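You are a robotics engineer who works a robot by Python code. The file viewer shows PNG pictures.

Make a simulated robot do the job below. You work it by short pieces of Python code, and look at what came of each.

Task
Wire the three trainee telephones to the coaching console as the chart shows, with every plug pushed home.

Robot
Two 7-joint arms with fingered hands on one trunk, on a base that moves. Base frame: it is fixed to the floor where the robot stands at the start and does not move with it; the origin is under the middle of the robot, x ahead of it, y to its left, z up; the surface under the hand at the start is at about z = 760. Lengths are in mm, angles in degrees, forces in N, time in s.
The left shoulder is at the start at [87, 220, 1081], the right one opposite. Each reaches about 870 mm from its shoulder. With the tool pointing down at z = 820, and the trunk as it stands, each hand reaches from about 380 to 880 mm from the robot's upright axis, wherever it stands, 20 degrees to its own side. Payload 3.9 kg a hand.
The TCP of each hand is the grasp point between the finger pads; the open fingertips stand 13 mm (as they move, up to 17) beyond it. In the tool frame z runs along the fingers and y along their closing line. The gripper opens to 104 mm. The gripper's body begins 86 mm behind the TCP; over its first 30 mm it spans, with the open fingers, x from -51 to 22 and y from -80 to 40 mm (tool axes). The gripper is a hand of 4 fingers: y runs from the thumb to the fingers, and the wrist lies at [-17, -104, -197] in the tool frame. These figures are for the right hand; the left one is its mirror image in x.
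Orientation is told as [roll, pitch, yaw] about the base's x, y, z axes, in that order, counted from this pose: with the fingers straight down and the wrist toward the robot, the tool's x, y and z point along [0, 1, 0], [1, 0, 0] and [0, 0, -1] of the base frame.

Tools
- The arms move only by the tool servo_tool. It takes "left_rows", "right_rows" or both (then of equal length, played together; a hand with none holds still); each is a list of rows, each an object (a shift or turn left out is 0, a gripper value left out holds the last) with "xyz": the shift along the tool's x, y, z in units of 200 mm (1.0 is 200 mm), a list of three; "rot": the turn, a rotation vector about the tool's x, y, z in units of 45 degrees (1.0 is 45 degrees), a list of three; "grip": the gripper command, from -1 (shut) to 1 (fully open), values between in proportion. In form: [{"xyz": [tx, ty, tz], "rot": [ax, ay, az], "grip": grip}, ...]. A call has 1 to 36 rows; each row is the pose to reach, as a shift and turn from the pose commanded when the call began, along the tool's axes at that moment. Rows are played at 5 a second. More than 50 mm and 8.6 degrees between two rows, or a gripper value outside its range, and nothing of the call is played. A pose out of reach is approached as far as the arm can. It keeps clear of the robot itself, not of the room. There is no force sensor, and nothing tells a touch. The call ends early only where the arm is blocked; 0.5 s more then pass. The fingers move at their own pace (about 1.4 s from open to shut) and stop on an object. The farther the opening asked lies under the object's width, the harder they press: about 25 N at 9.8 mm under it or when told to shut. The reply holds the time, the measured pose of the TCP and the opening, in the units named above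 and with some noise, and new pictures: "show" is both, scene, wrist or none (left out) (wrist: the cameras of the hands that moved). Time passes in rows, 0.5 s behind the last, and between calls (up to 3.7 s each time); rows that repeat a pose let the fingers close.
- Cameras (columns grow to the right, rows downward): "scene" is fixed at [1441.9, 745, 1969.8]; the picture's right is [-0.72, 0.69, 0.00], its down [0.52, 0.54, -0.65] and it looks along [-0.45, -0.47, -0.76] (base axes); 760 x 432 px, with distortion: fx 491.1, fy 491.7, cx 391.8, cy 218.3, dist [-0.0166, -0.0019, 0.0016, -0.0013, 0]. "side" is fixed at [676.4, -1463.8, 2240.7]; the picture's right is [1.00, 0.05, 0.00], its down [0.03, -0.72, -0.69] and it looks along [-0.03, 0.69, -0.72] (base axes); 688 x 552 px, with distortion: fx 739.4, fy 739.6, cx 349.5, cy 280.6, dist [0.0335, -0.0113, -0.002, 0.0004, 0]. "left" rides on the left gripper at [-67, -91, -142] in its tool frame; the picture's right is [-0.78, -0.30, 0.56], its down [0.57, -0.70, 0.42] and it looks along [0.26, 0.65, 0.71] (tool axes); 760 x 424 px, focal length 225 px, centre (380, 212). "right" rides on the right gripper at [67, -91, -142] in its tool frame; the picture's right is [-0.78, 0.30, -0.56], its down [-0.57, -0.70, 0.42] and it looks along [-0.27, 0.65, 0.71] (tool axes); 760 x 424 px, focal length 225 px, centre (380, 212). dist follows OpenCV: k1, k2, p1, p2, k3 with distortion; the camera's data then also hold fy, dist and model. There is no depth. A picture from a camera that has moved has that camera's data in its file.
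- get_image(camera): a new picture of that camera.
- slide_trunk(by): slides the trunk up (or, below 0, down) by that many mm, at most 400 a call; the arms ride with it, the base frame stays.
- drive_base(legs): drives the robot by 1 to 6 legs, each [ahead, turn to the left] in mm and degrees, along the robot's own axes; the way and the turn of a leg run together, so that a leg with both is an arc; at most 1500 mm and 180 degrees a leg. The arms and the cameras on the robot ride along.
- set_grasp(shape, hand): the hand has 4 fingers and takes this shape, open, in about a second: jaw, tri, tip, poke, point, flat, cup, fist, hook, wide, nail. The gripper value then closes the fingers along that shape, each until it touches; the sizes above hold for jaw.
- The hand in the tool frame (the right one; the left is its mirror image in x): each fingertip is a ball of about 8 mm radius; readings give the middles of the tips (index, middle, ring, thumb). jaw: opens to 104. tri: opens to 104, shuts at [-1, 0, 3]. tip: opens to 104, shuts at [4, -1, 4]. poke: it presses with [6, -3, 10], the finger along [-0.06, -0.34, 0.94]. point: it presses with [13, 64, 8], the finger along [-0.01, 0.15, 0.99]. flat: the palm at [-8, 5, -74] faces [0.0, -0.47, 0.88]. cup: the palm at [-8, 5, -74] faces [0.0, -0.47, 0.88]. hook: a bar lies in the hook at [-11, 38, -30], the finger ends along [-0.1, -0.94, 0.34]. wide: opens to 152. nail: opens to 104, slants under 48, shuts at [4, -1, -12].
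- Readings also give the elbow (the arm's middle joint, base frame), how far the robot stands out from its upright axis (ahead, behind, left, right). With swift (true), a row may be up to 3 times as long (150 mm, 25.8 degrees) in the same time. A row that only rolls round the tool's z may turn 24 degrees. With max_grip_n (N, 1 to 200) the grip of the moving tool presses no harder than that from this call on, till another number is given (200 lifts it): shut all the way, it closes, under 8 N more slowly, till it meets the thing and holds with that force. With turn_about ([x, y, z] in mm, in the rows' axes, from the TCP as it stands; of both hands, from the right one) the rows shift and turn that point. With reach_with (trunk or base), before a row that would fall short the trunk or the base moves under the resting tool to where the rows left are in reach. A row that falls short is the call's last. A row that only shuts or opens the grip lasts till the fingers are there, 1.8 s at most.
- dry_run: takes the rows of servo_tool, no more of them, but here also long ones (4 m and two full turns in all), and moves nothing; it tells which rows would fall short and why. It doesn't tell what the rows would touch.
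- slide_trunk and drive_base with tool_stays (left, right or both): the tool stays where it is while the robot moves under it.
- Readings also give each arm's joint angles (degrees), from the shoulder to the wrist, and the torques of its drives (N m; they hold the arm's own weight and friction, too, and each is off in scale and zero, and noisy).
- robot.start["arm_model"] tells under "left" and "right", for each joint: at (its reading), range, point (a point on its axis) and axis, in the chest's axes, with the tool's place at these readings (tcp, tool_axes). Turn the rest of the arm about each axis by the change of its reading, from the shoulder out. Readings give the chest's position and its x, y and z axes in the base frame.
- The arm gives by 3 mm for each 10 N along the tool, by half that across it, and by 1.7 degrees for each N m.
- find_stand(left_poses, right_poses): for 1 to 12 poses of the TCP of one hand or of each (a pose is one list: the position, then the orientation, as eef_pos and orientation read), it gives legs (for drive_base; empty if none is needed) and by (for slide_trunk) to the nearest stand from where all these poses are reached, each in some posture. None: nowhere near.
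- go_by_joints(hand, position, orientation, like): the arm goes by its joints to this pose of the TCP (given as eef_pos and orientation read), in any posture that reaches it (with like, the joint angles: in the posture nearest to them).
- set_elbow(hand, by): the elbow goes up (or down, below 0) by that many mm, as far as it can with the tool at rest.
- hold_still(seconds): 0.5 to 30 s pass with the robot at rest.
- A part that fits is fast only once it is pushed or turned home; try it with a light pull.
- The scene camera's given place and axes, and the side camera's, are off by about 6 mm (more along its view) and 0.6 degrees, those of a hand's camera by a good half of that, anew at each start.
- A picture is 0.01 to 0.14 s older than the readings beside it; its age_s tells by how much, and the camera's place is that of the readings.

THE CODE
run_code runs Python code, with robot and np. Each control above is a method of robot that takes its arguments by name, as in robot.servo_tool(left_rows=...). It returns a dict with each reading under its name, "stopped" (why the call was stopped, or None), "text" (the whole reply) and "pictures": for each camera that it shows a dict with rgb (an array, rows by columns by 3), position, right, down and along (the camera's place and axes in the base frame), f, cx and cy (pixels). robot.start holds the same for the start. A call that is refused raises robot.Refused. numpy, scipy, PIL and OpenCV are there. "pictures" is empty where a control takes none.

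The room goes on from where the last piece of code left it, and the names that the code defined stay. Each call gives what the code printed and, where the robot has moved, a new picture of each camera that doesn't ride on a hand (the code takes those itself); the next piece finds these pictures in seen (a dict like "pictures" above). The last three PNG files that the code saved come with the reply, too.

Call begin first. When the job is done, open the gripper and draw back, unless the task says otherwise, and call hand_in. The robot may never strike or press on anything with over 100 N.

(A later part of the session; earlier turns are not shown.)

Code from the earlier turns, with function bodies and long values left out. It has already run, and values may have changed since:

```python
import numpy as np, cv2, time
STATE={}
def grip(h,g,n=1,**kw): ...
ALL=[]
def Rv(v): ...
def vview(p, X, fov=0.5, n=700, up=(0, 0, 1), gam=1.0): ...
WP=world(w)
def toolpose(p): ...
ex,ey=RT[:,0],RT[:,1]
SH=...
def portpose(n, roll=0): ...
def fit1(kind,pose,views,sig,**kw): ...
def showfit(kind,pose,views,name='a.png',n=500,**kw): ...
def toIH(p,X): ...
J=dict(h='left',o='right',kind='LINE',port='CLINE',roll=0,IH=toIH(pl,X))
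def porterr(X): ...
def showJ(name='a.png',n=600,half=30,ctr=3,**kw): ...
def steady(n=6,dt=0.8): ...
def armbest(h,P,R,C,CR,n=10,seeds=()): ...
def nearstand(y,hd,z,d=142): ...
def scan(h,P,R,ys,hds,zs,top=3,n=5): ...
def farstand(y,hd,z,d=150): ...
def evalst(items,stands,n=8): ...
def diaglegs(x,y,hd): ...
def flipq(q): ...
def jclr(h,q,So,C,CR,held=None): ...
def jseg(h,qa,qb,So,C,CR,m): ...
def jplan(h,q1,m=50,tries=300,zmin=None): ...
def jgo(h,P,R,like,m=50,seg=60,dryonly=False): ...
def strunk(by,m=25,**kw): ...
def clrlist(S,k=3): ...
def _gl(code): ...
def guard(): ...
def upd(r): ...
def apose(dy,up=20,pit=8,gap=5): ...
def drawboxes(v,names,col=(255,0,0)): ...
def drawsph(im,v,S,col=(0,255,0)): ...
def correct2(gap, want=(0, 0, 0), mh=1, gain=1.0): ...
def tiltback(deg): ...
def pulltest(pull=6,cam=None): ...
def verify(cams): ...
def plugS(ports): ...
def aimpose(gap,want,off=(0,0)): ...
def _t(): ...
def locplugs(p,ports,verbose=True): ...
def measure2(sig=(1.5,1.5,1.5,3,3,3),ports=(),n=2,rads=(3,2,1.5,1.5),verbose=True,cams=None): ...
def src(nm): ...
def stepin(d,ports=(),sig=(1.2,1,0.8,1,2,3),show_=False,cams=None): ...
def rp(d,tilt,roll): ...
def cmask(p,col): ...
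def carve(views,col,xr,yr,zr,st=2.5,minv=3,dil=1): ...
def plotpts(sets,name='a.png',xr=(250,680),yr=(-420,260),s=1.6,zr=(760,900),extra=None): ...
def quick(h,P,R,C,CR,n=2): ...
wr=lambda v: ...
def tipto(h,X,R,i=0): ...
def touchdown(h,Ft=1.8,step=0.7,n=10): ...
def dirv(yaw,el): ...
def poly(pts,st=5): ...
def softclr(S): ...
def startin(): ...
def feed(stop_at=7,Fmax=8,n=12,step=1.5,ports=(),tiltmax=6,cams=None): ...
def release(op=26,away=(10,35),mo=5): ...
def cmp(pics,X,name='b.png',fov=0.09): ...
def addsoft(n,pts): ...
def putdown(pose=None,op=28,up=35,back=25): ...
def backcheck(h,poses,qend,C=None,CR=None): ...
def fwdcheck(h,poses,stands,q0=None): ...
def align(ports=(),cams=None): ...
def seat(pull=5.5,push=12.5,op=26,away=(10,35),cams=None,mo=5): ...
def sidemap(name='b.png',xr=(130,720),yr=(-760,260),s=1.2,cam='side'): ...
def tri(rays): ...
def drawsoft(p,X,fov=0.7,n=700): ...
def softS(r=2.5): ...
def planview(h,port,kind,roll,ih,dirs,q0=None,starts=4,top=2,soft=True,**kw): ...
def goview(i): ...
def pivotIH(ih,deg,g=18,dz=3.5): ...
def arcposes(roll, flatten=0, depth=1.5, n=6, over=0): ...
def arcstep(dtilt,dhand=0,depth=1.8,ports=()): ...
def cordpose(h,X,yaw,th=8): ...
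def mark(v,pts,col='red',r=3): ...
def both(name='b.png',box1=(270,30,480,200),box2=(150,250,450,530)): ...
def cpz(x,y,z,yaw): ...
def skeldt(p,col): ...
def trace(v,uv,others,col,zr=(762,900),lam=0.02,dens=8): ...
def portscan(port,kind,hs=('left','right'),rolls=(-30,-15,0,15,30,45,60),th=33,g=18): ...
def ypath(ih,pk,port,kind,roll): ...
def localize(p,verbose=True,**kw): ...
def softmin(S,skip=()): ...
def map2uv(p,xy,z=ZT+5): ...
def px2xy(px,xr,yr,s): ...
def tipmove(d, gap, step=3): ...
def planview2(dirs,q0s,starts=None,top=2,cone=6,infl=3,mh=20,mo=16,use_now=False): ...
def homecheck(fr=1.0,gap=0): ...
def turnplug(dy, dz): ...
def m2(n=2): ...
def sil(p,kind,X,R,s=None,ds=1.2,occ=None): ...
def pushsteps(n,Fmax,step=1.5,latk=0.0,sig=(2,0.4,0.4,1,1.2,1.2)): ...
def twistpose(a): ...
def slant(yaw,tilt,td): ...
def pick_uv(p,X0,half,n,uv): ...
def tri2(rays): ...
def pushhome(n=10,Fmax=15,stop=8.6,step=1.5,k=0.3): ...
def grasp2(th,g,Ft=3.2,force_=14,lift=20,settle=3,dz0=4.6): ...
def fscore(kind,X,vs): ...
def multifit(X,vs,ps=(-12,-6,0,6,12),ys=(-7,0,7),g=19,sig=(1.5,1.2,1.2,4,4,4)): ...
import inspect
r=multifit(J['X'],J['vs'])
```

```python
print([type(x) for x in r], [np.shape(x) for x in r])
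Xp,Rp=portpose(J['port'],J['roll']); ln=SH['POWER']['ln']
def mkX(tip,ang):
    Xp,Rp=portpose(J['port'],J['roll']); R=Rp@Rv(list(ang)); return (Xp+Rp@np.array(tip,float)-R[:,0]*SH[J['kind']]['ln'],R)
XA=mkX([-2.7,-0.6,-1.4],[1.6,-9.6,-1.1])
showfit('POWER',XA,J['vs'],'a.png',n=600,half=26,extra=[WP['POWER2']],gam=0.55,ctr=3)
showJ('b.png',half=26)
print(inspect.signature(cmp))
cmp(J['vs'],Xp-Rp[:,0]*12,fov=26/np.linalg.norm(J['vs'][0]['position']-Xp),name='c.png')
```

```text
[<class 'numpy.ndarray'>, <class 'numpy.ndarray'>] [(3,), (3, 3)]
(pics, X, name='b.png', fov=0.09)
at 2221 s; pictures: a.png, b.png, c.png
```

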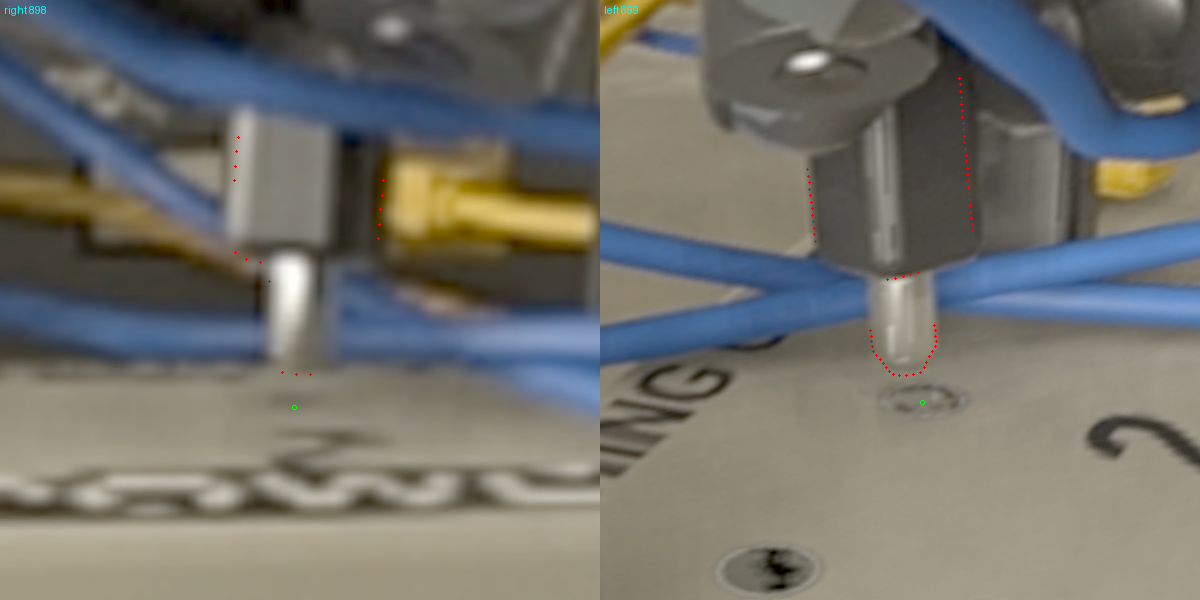

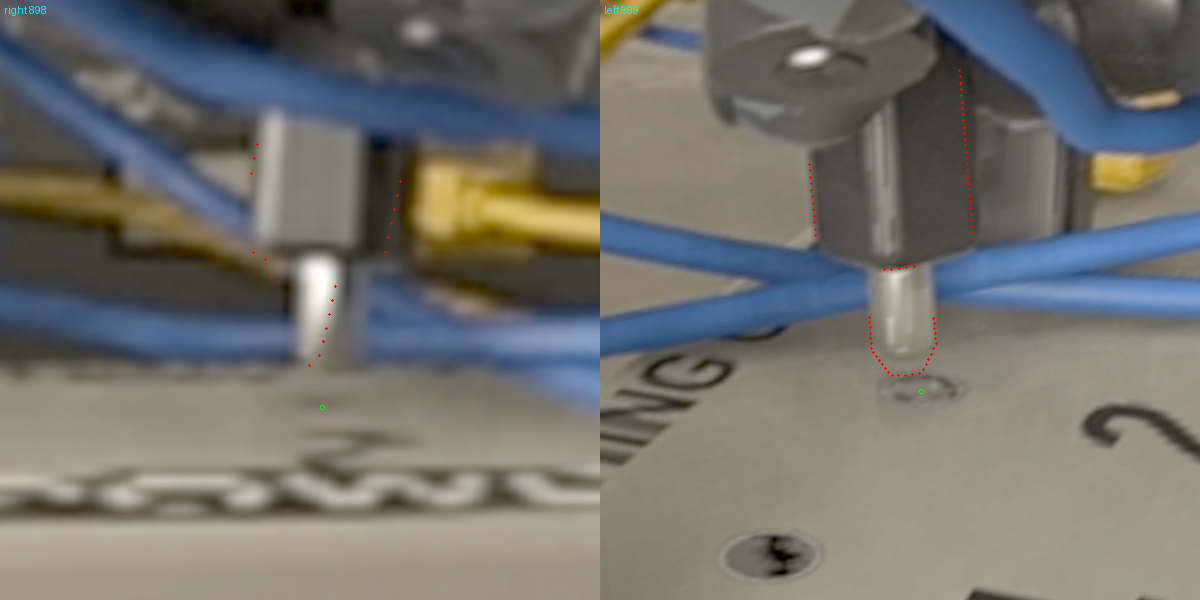

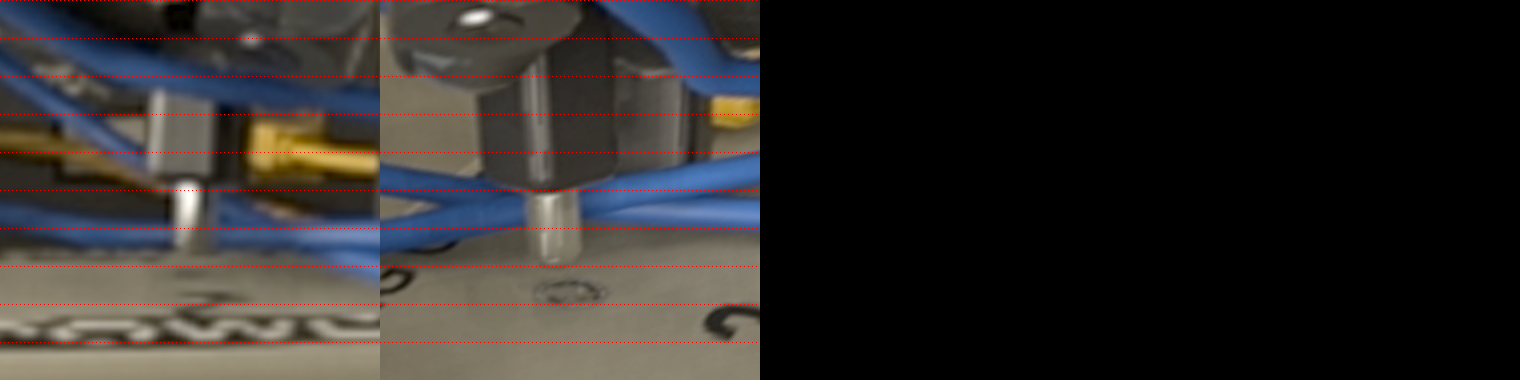

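```python
best=[]
for p,y in [(-6.5,-2.1),(-5,-2.6),(-3,-3.2),(-8,-1.6)]:
    X0=mkX([-2.6,-0.7,-1.7],[1.6,p,y])
    X1=fit1('POWER',X0,J['vs'],(1,1,1,2,1.5,1.5),rads=(2,1.5,1.25),verbose=False)
    print(p,y,[a.round(1) for a in porterr(X1)])
XA=mkX([-2.6,-0.7,-1.7],[1.6,-6,-2.2])
showfit('POWER',XA,J['vs'],'a.png',n=600,half=26,extra=[WP['POWER2']],gam=0.55,ctr=3)
print(src('measure2')); print(src('pivotIH')); print(src('align')); print(src('turnplug'))
```

```text
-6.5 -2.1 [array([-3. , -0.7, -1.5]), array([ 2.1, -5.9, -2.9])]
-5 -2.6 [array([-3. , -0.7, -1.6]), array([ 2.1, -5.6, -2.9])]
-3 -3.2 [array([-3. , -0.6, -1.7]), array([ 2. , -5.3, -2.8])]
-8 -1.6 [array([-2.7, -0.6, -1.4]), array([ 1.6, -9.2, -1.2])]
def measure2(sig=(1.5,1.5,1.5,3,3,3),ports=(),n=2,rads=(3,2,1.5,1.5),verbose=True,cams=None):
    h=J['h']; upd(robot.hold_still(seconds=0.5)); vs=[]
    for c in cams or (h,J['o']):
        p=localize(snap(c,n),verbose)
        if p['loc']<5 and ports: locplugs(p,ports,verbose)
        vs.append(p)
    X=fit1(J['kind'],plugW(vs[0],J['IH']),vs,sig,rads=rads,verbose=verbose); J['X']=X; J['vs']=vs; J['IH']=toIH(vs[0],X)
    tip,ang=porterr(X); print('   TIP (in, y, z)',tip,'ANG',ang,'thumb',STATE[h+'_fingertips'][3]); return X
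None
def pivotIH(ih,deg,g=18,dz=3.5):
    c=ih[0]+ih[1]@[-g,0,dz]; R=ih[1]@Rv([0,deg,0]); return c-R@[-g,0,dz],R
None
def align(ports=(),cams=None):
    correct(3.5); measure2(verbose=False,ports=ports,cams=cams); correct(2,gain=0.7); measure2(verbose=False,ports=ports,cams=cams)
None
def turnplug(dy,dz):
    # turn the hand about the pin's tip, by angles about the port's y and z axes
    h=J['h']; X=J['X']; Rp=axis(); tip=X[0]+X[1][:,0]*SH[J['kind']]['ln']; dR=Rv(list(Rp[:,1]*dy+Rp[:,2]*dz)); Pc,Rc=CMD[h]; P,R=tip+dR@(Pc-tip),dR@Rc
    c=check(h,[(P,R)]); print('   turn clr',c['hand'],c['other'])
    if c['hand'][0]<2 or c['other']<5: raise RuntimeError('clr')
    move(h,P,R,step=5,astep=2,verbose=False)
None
at 2221 s; pictures: a.png
```

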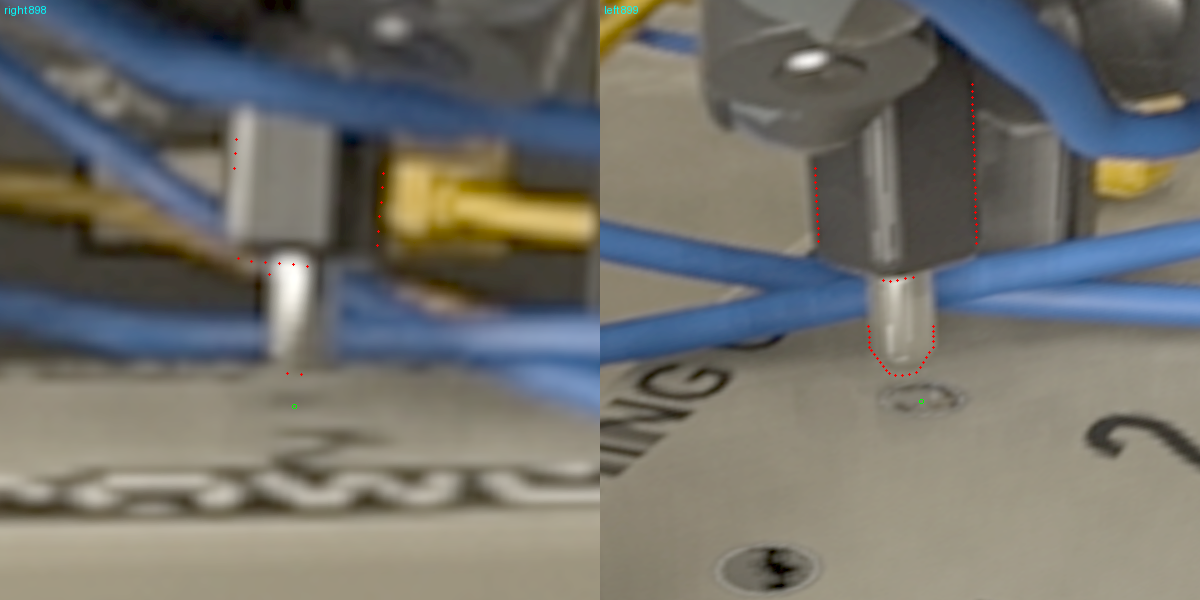

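```python
X1=fit1('POWER',mkX([-3,-0.7,-1.6],[2,-5.5,-2.8]),J['vs'],(1,1,1,2,1.5,1.5),rads=(2,1.5,1.25),verbose=False)
J['X']=X1; J['IH']=toIH(J['vs'][0],X1)
for fr in (0,0.5,1.0): homecheck(fr)
```

```text
0 {'hand': (5.9, 8, 'pPOWER3'), 'arm': (98.3, 9, 'table'), 'marg': 18, 'ikerr': np.float64(0.2), 'other': 34, 'self': 126, 'q': array([  63.,   -5., -106.,   68.,  -13.,  -84.,   68.])} body (29.2, 10, 'table') fingers (5.9, 8, 'pPOWER3') (27, 'B1', 0)
0.5 {'hand': (7.4, 8, 'pPOWER3'), 'arm': (92.8, 9, 'table'), 'marg': 16, 'ikerr': np.float64(0.2), 'other': 35, 'self': 123, 'q': array([  63.,   -7., -108.,   65.,  -13.,  -85.,   66.])} body (21.9, 10, 'table') fingers (7.4, 8, 'pPOWER3') (30, 'B1', 0)
1.0 {'hand': (7.5, 8, 'pPOWER3'), 'arm': (87.0, 9, 'table'), 'marg': 14, 'ikerr': np.float64(0.2), 'other': 34, 'self': 119, 'q': array([  63.,   -9., -109.,   63.,  -13.,  -86.,   64.])} body (14.5, 10, 'table') fingers (8.9, 8, 'pPOWER3') (31, 'B1', 1)
at 2221 s; pictures: none, as the robot has not moved
```

```python
turnplug(3,2.5)
tipmove(0*ey,2.5) if False else None
m2()
showJ(half=26)
```

```text
turn clr (8.2, 8, 'pPOWER3') 31
!! restored best
   TIP (in, y, z) [-3.16 -0.78 -1.3 ] ANG [ 2.71 -3.6  -0.86] thumb [-0.4, -12.3, 2.8]
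at 2222 s; pictures: scene, side, a.png
```

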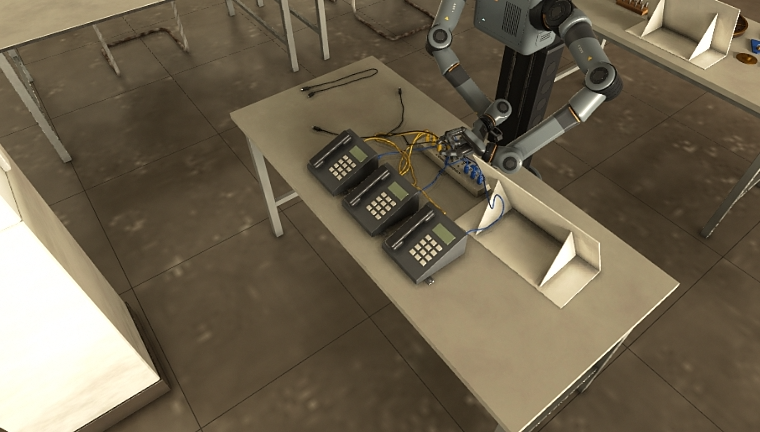

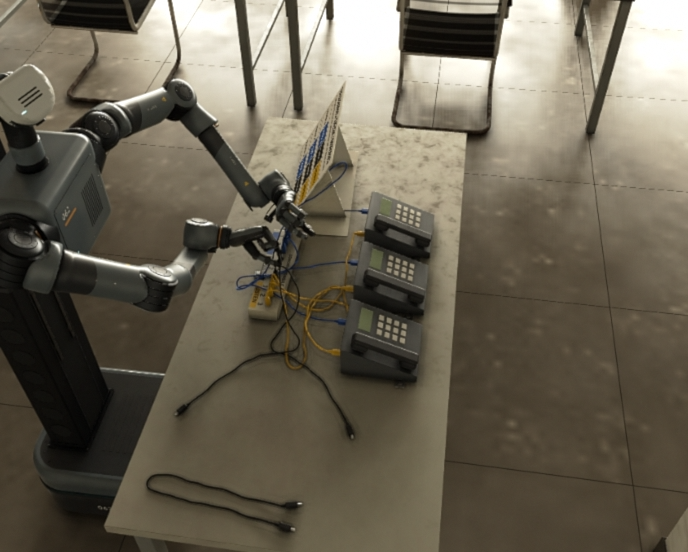

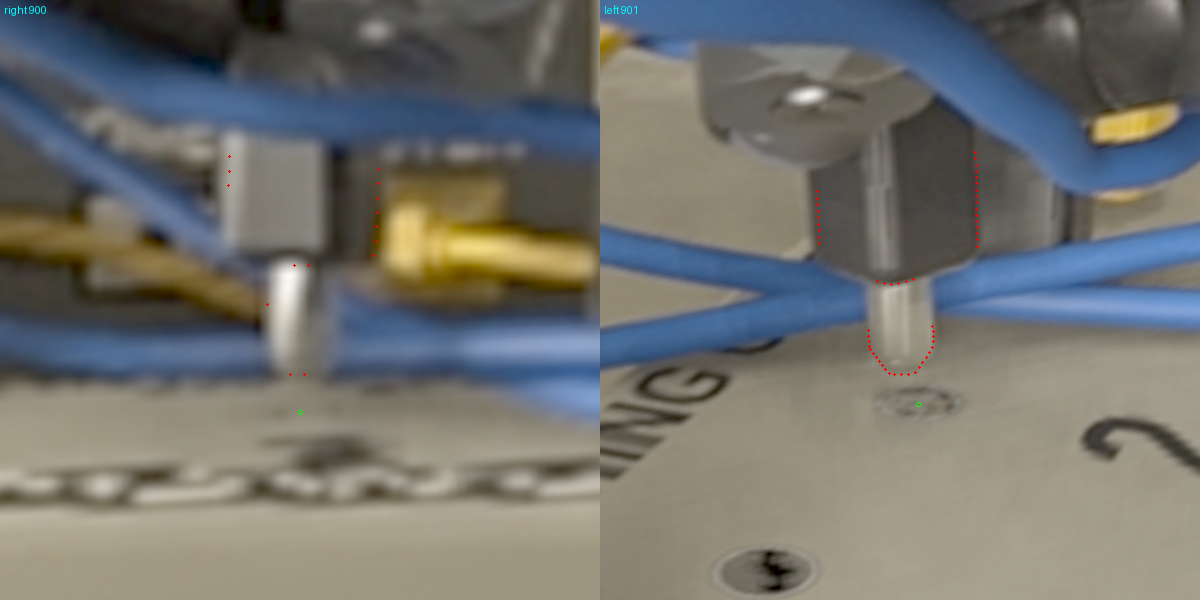

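```python
tipmove(0*ey,1.5); m2()
startin()
tip,ang=porterr(J['X'])
stepin([1.5,*np.clip(-tip[1:]*0.7,-1,1)])
tip,ang=porterr(J['X'])
stepin([1.5,*np.clip(-tip[1:]*0.5,-0.6,0.6)])
showJ(half=26)
```

```text
clr (8.0, 8, 'pPOWER3') 34
   TIP (in, y, z) [-0.86  0.51 -0.79] ANG [ 2.8  -4.38 -0.09] thumb [-0.4, -12.3, 2.8]
   TIP (in, y, z) [ 0.12 -0.15  0.43] ANG [ 2.75 -6.34  0.19] thumb [-0.4, -12.3, 2.8]
      adv 1.5 F [ 0.9  0.3 -0.3] gap 6.7
   TIP (in, y, z) [ 0.88 -0.66  0.72] ANG [ 2.59 -5.68  0.19] thumb [-1.4, -11.3, 2.6]
      adv 3.0 F [1.5 1.  0.3] gap 6.0
at 2226 s; pictures: scene, side, a.png
```

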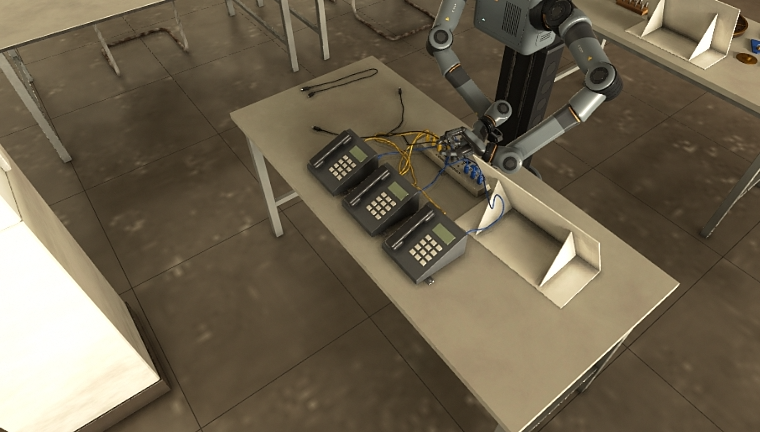

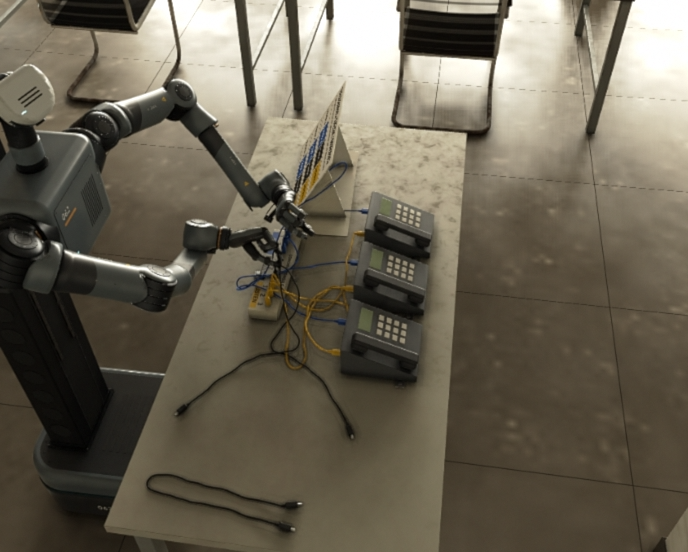

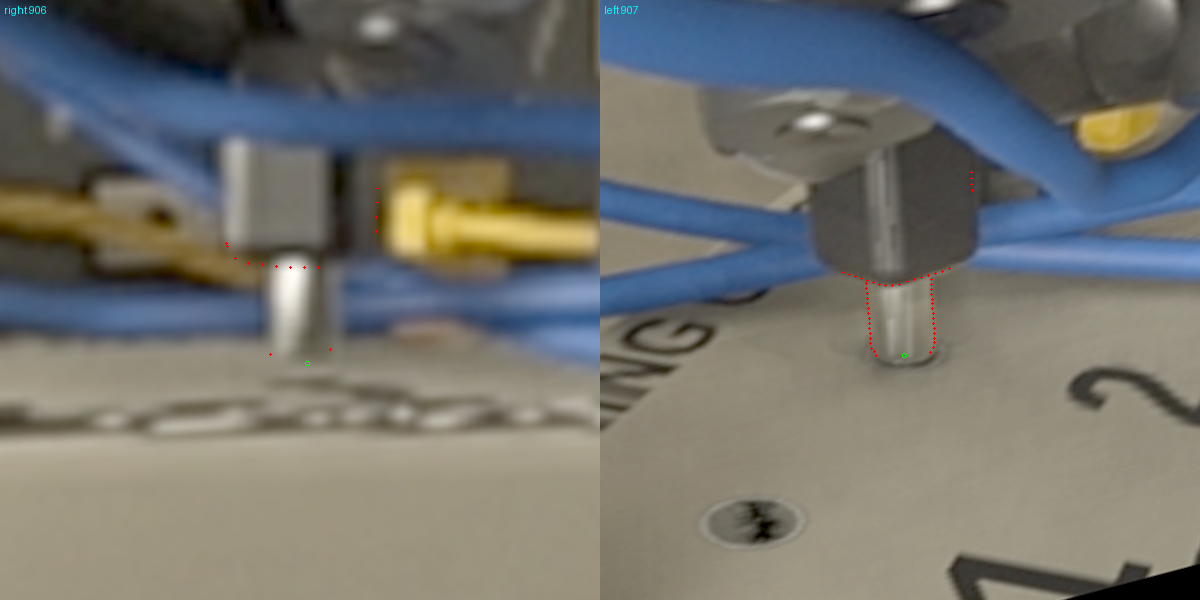

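```python
stepin([1.5,0,0]); stepin([1.5,0,0])
multifit(J['X'],J['vs'],ps=(-6,-3,0,3,6),ys=(-4,0,4))
showJ(half=26)
```

```text
TIP (in, y, z) [ 1.38 -0.42  0.5 ] ANG [ 2.37 -6.3   1.58] thumb [-1.2, -10.0, 1.8]
      adv 4.5 F [2.3 2.6 0.3] gap 4.0
   TIP (in, y, z) [ 1.54 -0.36  0.47] ANG [ 2.14 -5.14  2.68] thumb [-1.2, -10.0, 1.8]
      adv 6.0 F [ 3.3  2.8 -0.2] gap 3.8
  score 37.6 [1.3 0.4 2.3] [  5.4 -10.4   5.5]
  score 37.3 [1.7 1.6 0.9] [ 5.  -8.5  7.3]
  score 37.3 [ 1.5 -0.3  0.4] [ 0.4 -5.1  2.6]
  score 37.3 [ 1.5 -0.3  0.4] [ 0.6 -4.9  2.6]
at 2229 s; pictures: scene, side, a.png
```

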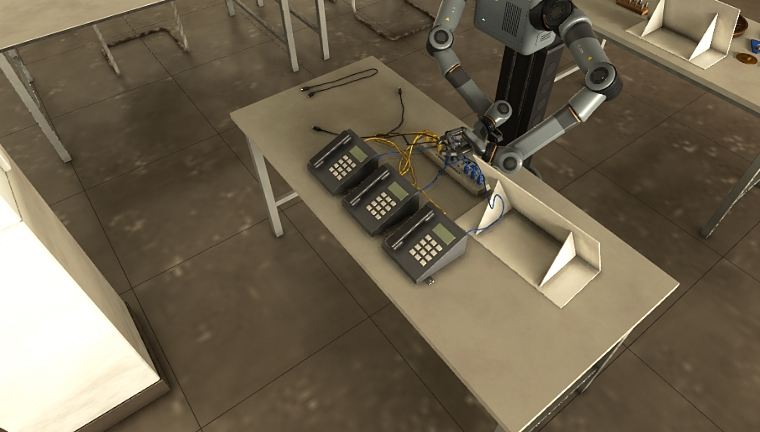

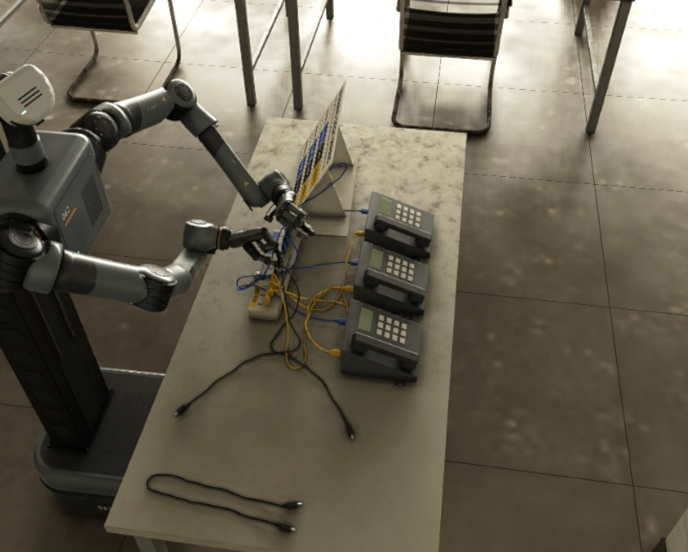

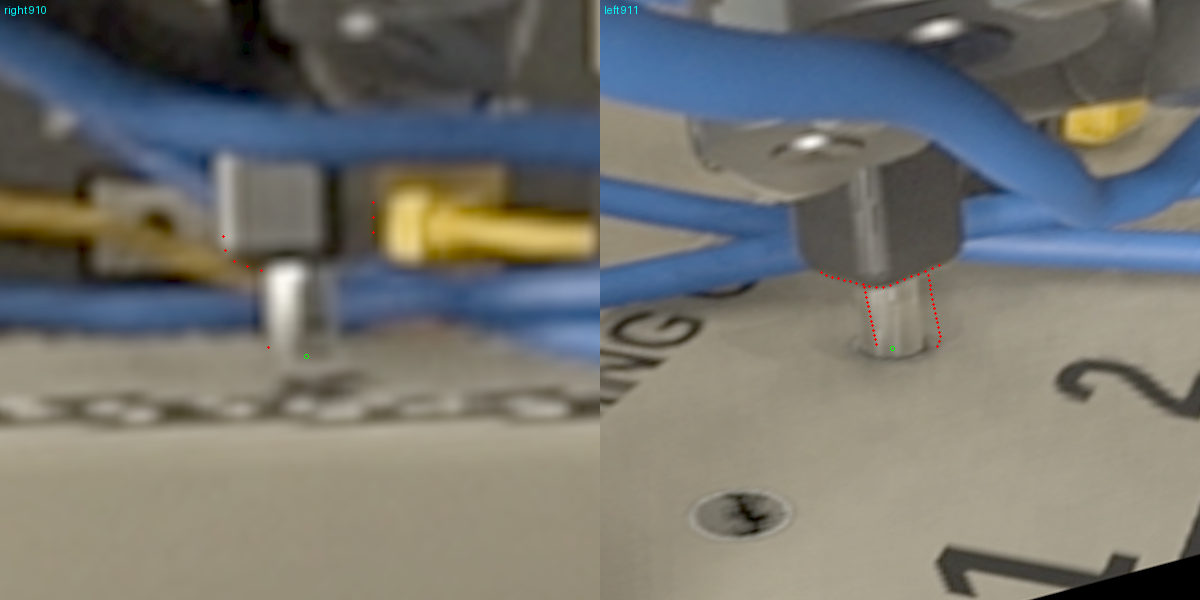

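```python
X1=fit1('POWER',mkX([1.5,-0.3,0.4],[1.5,-4,2.6]),J['vs'],(1,0.4,0.4,2,2,2),rads=(2,1.5,1.25),verbose=False)
J['X']=X1; J['IH']=toIH(J['vs'][0],X1); print([a.round(1) for a in porterr(X1)])
print(STATE['right_fingertips'])
tips=np.array(STATE['right_fingertips']); print('tips in plug frame',((tips-J['IH'][0])@J['IH'][1]).round(1))
showfit('POWER',J['X'],J['vs'],'a.png',n=700,half=55,extra=[WP['POWER2']],gam=0.55,ctr=-10)
```

```text
[array([ 1.5, -0.4,  0.4]), array([ 0.9, -4.6,  2.4])]
[[7.7, 9.8, 4.3], [-12.2, -2.3, -57.3], [-30.0, -4.1, -63.6], [-1.2, -10.0, 1.8]]
tips in plug frame [[-17.7 -10.2   4.3]
 [-55.3  11.2  54. ]
 [-72.1  19.9  52.9]
 [-18.9  11.6   5.5]]
at 2229 s; pictures: a.png
```

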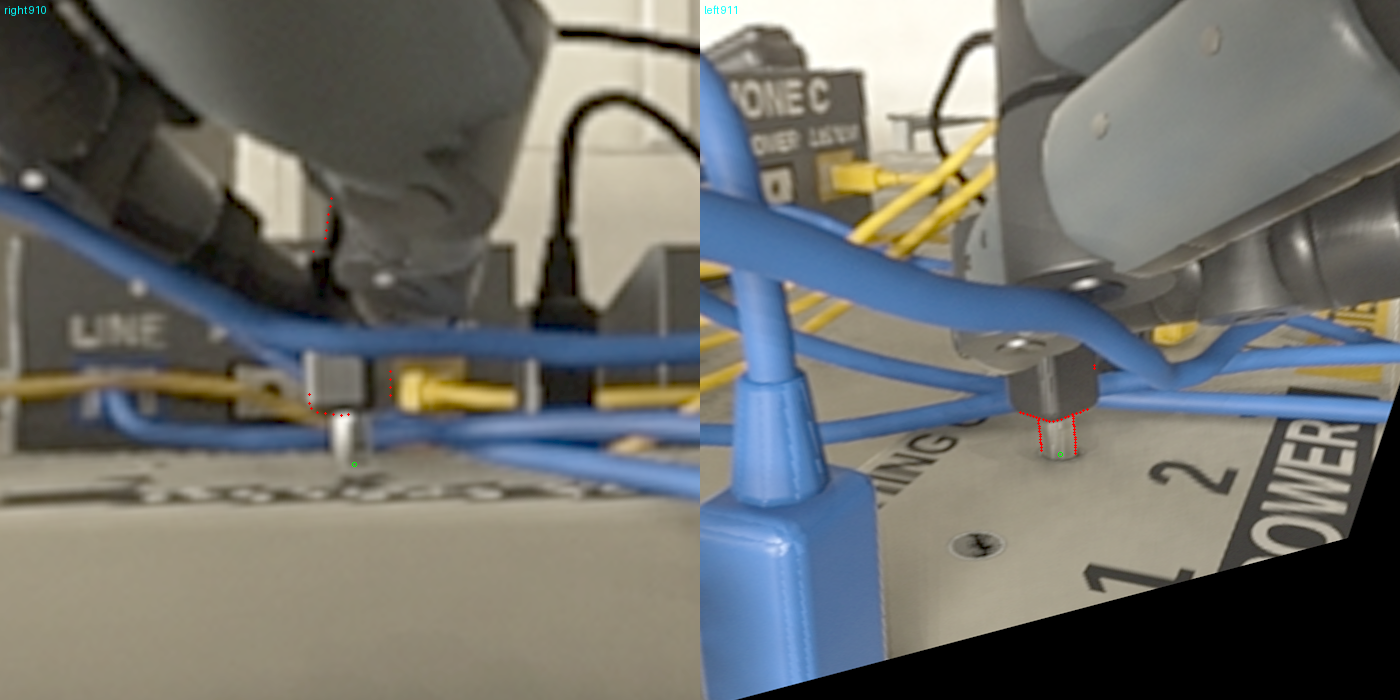

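```python
print(src('snap')); print(src('vview')); print(src('grip')); print(src('toforce')); print(src('release'))
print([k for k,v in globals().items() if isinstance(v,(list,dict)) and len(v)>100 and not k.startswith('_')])
```

```text
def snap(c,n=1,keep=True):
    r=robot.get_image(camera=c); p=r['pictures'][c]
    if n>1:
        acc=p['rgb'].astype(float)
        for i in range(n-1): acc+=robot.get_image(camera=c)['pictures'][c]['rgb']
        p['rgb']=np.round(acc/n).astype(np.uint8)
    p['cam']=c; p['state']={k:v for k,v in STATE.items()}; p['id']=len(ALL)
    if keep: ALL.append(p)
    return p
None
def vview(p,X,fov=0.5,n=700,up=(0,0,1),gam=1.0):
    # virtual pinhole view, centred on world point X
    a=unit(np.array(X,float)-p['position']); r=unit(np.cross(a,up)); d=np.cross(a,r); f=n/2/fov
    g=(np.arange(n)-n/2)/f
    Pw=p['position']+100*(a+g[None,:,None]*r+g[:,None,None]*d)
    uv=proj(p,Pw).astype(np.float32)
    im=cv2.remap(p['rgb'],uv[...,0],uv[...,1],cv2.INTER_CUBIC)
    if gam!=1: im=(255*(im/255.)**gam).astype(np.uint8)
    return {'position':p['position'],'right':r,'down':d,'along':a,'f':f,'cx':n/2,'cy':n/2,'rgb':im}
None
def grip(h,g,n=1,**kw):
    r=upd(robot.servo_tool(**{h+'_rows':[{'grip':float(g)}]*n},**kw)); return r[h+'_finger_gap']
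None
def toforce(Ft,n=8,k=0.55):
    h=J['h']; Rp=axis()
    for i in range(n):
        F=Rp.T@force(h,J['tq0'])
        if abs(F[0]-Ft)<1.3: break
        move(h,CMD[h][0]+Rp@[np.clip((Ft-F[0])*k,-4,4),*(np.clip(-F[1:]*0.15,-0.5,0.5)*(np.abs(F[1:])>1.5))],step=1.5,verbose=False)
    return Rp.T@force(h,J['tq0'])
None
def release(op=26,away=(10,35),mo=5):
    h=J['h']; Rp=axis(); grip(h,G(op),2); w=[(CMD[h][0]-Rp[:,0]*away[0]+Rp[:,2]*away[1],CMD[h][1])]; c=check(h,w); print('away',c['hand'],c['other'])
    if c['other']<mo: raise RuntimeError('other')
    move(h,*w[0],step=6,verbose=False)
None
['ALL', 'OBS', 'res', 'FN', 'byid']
at 2229 s; pictures: none, as the robot has not moved
```

```python
from PIL import Image
ims=[]
for i in (900,902,904,906,908,910):
    p=ALL[i]; print(i,p['cam'],p['state']['right_fingertips'][0],p['state']['right_fingertips'][3],p['state']['right_finger_gap'])
    P,R=toolpose(p) if True else None
    v=vview(p,P+R@np.array([4,0,3.]),fov=0.22,n=500,gam=0.5); ims.append(v['rgb'])
Image.fromarray(np.vstack([np.hstack(ims[:3]),np.hstack(ims[3:])])).save('a.png')
ims=[]
for i in (901,903,905,907,909,911):
    p=ALL[i]; v=vview(p,WP['POWER2']+np.array([0,0,22.]),fov=0.3,n=500,gam=0.5); ims.append(v['rgb'])
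Image.fromarray(np.vstack([np.hstack(ims[:3]),np.hstack(ims[3:])])).save('b.png')
```

```text
900 right [7.4, 10.2, 3.7] [-0.4, -12.3, 2.8] 6.7
902 right [7.4, 10.2, 3.7] [-0.4, -12.3, 2.8] 6.7
904 right [7.4, 10.2, 3.7] [-0.4, -12.3, 2.8] 6.7
906 right [7.4, 10.2, 3.7] [-1.4, -11.3, 2.6] 6.0
908 right [7.7, 9.8, 4.3] [-1.2, -10.0, 1.8] 4.0
910 right [7.7, 9.8, 4.3] [-1.2, -10.0, 1.8] 3.8
at 2229 s; pictures: a.png, b.png
```

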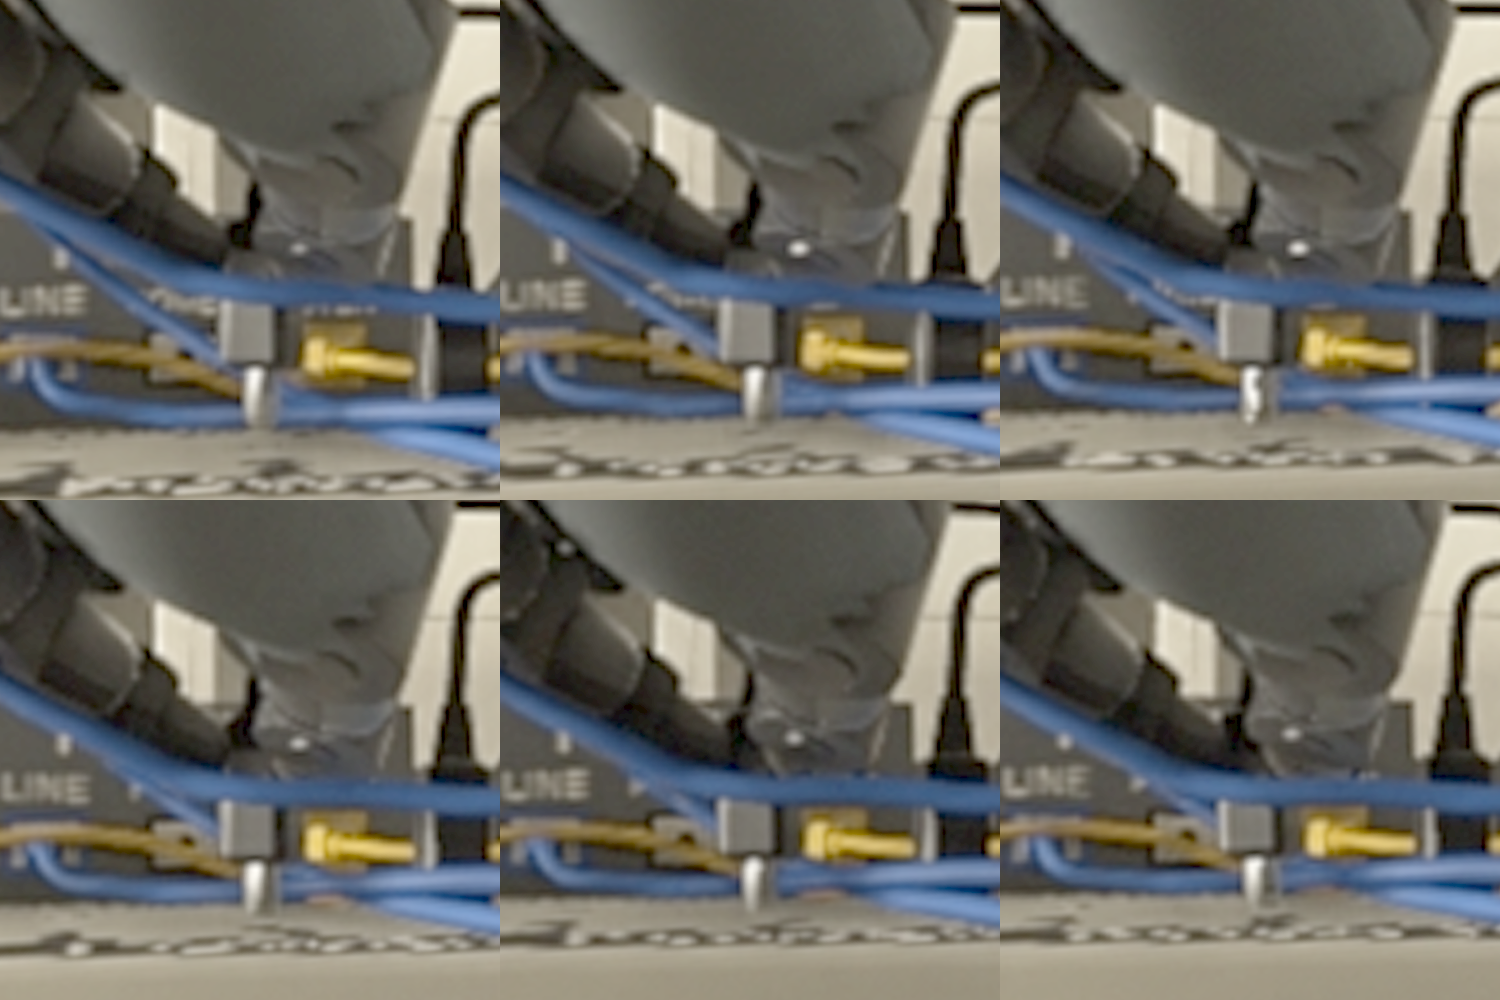

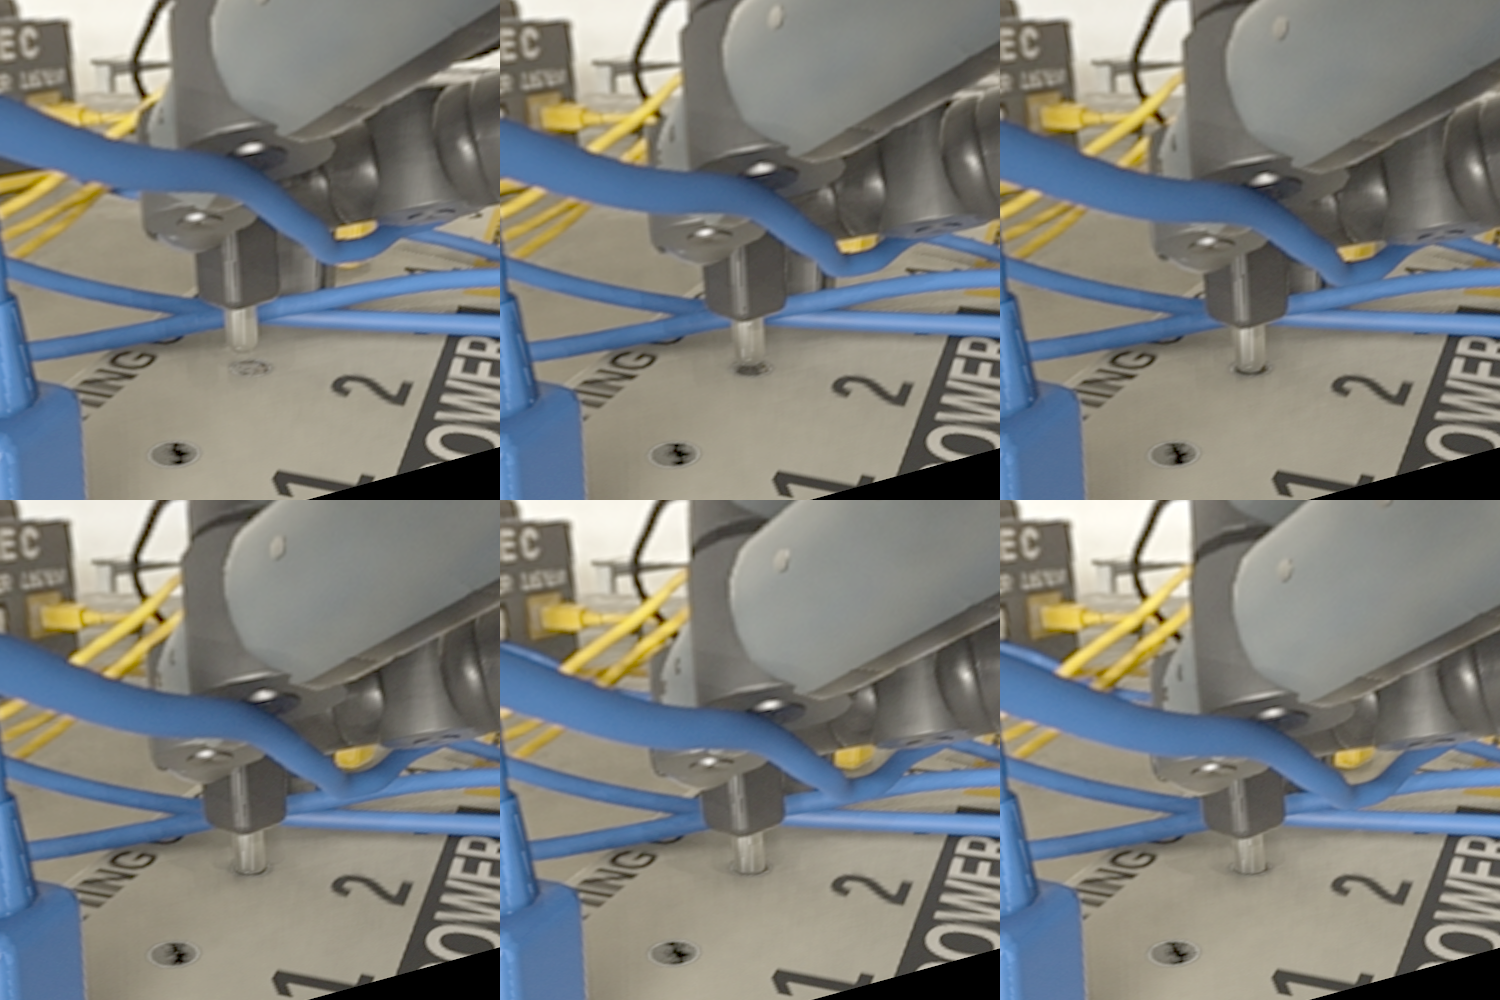

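```python
for p in ALL[800:900]:
    if p['cam']=='right':
        s=p['state']; print(p['id'],np.round(s['right_eef_pos'],1) if 'right_eef_pos' in s else '',s['right_fingertips'][0],s['right_fingertips'][3],s['right_finger_gap'])
print(J['IH'][0].round(1)); print(J['IH'][1].round(2))
```

```text
801 [405.9 -56.8 824.3] [7.7, 9.9, 5.0] [-4.0, -9.9, 2.1] 2.5
803 [407.9 -55.9 825.2] [7.7, 9.9, 5.0] [-4.0, -9.9, 2.1] 2.5
806 [408.7 -57.6 825. ] [7.7, 9.9, 5.0] [-4.0, -9.9, 2.1] 2.5
809 [407.8 -57.8 825.5] [7.7, 9.9, 5.0] [-4.0, -9.9, 2.1] 2.4
811 [408.1 -58.  824.4] [7.7, 9.9, 5.0] [-4.0, -9.9, 2.1] 2.5
813 [406.8 -55.8 823.3] [6.9, 8.7, 3.4] [-2.8, -9.6, 2.6] 2.5
815 [407.8 -57.2 822.7] [6.9, 8.7, 3.4] [-1.9, -9.8, 2.6] 2.5
817 [407.9 -57.1 819.8] [6.9, 8.7, 3.4] [-4.3, -8.9, 2.1] 1.9
819 [408.1 -56.6 819.3] [6.9, 8.7, 3.4] [-4.3, -8.9, 2.1] 1.9
821 [409.6 -56.  817.4] [6.9, 8.7, 3.4] [-4.0, -6.8, 1.9] 2.0
823 [407.9 -55.5 817.9] [6.9, 8.7, 3.4] [-4.0, -6.8, 1.9] 2.0
825 [408.  -56.7 819.7] [7.9, 15.6, 3.8] [-0.3, -17.8, 3.3] 18.5
830 [371.  -59.6 897.1] [8.1, 14.6, 4.2] [-0.5, -17.1, 3.2] 18.9
832 [447.8 -66.6 852.4] [8.1, 14.6, 4.2] [-0.2, -18.1, 2.3] 19.7
833 [441.5 -67.3 820.7] [8.1, 14.6, 4.2] [-0.2, -18.1, 2.3] 19.7
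834 [437.8 -69.4 809.1] [8.1, 14.6, 4.2] [-0.2, -18.1, 2.3] 19.7
835 [439.4 -65.7 829.5] [8.3, 9.2, 3.0] [0.0, -12.5, 2.2] 11.2
836 [410.7 -60.7 859.1] [7.5, 10.0, 3.7] [-0.1, -10.6, 2.1] 9.0
838 [410.2 -61.3 840. ] [7.5, 10.0, 3.7] [-2.6, -11.2, 2.2] 5.1
840 [411.9 -60.1 828.1] [7.5, 10.0, 3.7] [-2.5, -10.8, 2.6] 4.5
842 [410.2 -57.3 825.7] [7.5, 10.0, 3.7] [-2.5, -10.8, 2.6] 4.5
844 [410.7 -55.7 823.8] [7.5, 10.0, 3.7] [-3.2, -9.7, 2.6] 4.4
846 [409.6 -60.5 826.7] [7.5, 10.0, 3.7] [-3.2, -9.7, 2.6] 4.4
848 [407.4 -59.8 823.3] [7.5, 10.0, 3.7] [-3.2, -9.7, 2.6] 4.4
850 [407.9 -59.7 822.9] [7.5, 10.0, 3.7] [-3.2, -9.7, 2.6] 3.8
852 [407.6 -60.5 821.2] [7.5, 10.0, 3.7] [-3.2, -9.7, 2.6] 3.7
854 [406.5 -60.1 821.2] [7.5, 10.0, 3.7] [-3.2, -9.7, 2.6] 3.7
856 [407.8 -60.2 820. ] [7.5, 10.0, 3.7] [-3.9, -9.6, 2.0] 3.8
858 [408.1 -60.  818.1] [7.5, 10.0, 3.7] [-3.9, -9.6, 2.0] 3.8
860 [407.7 -59.2 818.1] [7.8, 10.5, 5.2] [-5.5, -8.0, 2.1] 3.1
862 [407.2 -59.3 817.7] [7.8, 10.5, 5.2] [-5.5, -8.0, 2.1] 3.1
864 [406.3 -59.7 815.2] [7.8, 10.5, 5.2] [-5.4, -6.8, 1.4] 3.4
866 [407.3 -59.7 814.3] [7.8, 10.5, 5.2] [-5.4, -6.8, 1.4] 3.4
868 [406.6 -59.6 813.7] [7.8, 10.5, 5.2] [-5.2, -7.1, 1.5] 3.4
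870 [405.6 -60.5 812.3] [7.8, 10.5, 5.2] [-6.2, -6.3, 1.1] 3.1
872 [406.1 -61.  809.9] [7.8, 10.5, 5.2] [-6.2, -6.3, 1.1] 3.1
877 [380.4 -52.1 836.4] [8.8, 16.0, 4.4] [0.9, -17.5, 2.8] 19.2
879 [ 316.  -476.1  863.3] [8.8, 16.0, 4.4] [0.9, -17.5, 2.8] 19.0
880 [ 283.  -463.6  815.6] [8.3, 15.8, 4.1] [-0.2, -16.4, 2.2] 17.1
881 [ 257.6 -454.1  783.5] [8.3, 15.8, 4.1] [-0.2, -16.4, 2.2] 17.1
882 [ 313.5 -489.7  834.3] [7.9, 15.9, 3.6] [0.0, -19.5, 2.5] 20.5
883 [ 300.5 -473.9  816.1] [8.0, 14.1, 3.3] [0.2, -16.1, 3.2] 16.6
884 [ 285.7 -458.7  781.2] [8.0, 14.1, 3.3] [0.2, -16.1, 3.2] 17.0
885 [ 285.4 -457.2  771.2] [7.6, 9.8, 3.6] [-1.5, -11.9, 2.0] 8.7
886 [ 285.4 -456.5  790.5] [7.6, 9.8, 3.6] [-0.3, -13.0, 2.1] 8.2
887 [411.2 -24.3 955.5] [7.7, 9.7, 5.4] [1.0, -11.8, 3.3] 6.8
888 [411.6 -24.4 868.2] [7.4, 10.2, 3.7] [-0.2, -12.8, 2.9] 6.7
890 [411.3 -22.  868.4] [7.4, 10.2, 3.7] [-0.2, -12.8, 2.9] 6.7
892 [413.4 -26.5 845.9] [7.4, 10.2, 3.7] [-0.4, -12.3, 2.8] 6.7
894 [414.9 -27.7 833.7] [7.4, 10.2, 3.7] [-0.4, -12.3, 2.8] 6.7
896 [414.7 -29.1 829.3] [7.4, 10.2, 3.7] [-0.4, -12.3, 2.8] 6.7
898 [414.8 -29.2 829.4] [7.4, 10.2, 3.7] [-0.4, -12.3, 2.8] 6.7
[16.9 -5.5 15.1]
[[ 0.84 -0.38  0.4 ]
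 [-0.36 -0.92 -0.12]
 [ 0.41 -0.04 -0.91]]
at 2229 s; pictures: none, as the robot has not moved
```

```python
def lat_of(k=0.6,m=0.8):
    tip,ang=porterr(J['X']); return np.clip(np.radians([ang[2],-ang[1]])*20*k,-m,m)
l=lat_of(); print(l); stepin([0.8,*l],sig=(1.5,0.4,0.4,1,2,2))
l=lat_of(); print(l); stepin([1.2,*l],sig=(1.5,0.4,0.4,1,2,2))
showJ(half=26)
```

```text
[0.51 0.8 ]
   TIP (in, y, z) [ 2.08 -0.54  0.61] ANG [ 0.83 -3.94  2.4 ] thumb [-1.2, -10.0, 1.8]
      adv 6.8 F [ 4.4  2.9 -0. ] gap 3.8
[0.5 0.8]
   TIP (in, y, z) [ 2.26 -0.81  0.88] ANG [ 0.56 -2.8   2.02] thumb [-1.2, -10.0, 1.8]
      adv 8.0 F [5.5 3.7 0.7] gap 3.4
at 2231 s; pictures: scene, side, a.png
```

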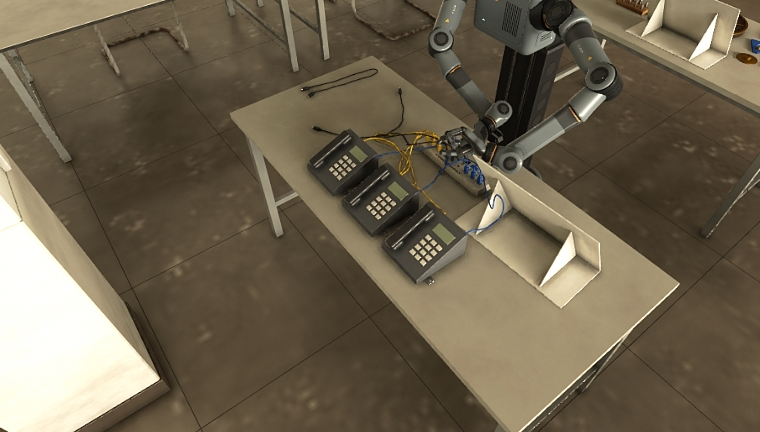

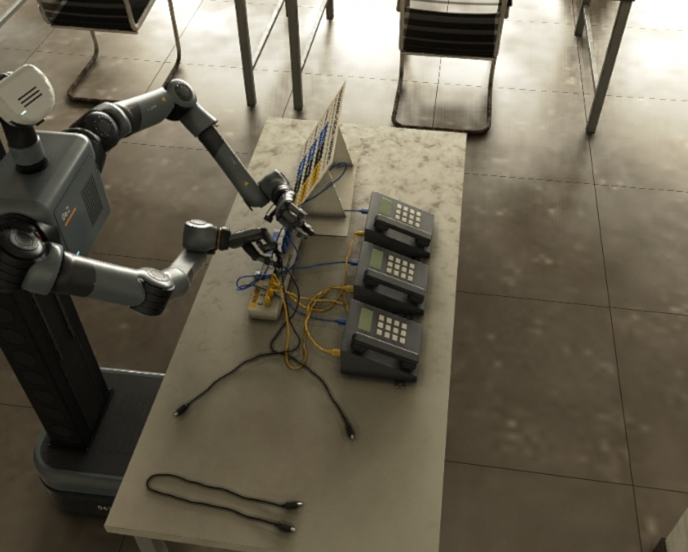

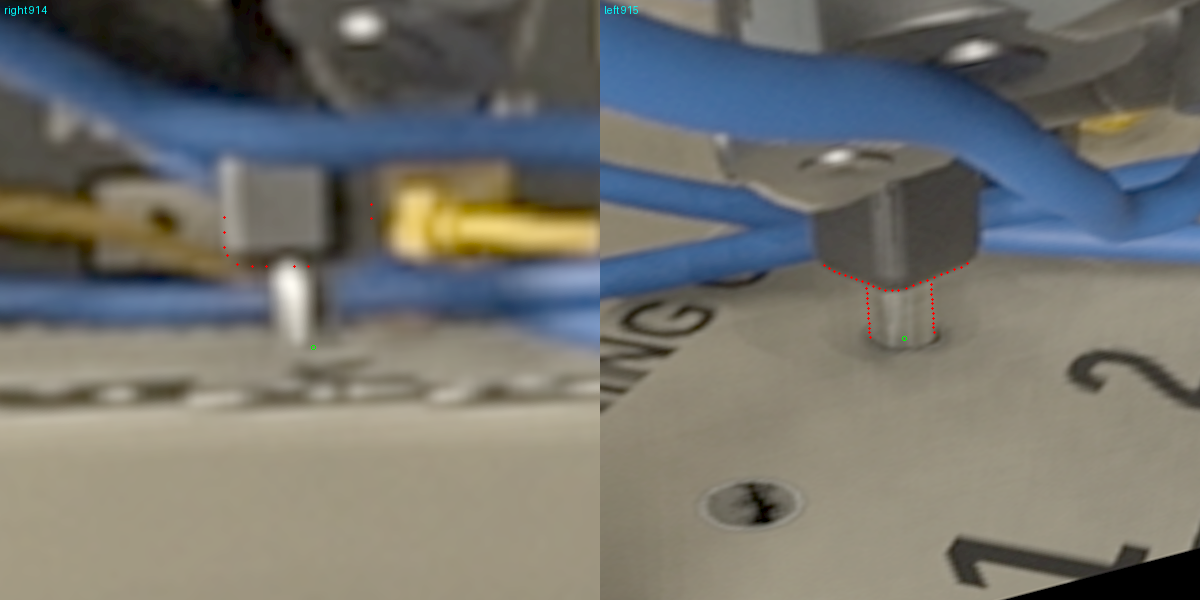

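```python
print(grip('right',-1,2,max_grip_n=18))
r=pushhome(Fmax=9,step=1.5,n=4)
showJ(half=26)
```

```text
2.6
   TIP (in, y, z) [ 3.13 -0.75  0.7 ] ANG [ 0.16 -2.07  3.48] thumb [-3.1, -9.1, 1.2]
      adv 9.5 F [6.3 5.  0.8] gap 2.5
   TIP (in, y, z) [ 3.36 -0.91  0.88] ANG [ 0.02 -1.08  2.76] thumb [-3.1, -9.1, 1.2]
      adv 11.0 F [7.2 5.5 0.7] gap 2.5
   TIP (in, y, z) [ 4.02 -0.34  0.56] ANG [-0.04  0.34  3.21] thumb [-2.3, -7.8, 2.3]
      adv 12.5 F [8.1 5.7 0.6] gap 2.5
   TIP (in, y, z) [4.27 0.15 0.4 ] ANG [-0.04  0.72  4.72] thumb [-3.9, -7.7, 2.1]
      adv 14.0 F [9.2 6.2 0.3] gap 2.5
at 2236 s; pictures: scene, side, a.png
```

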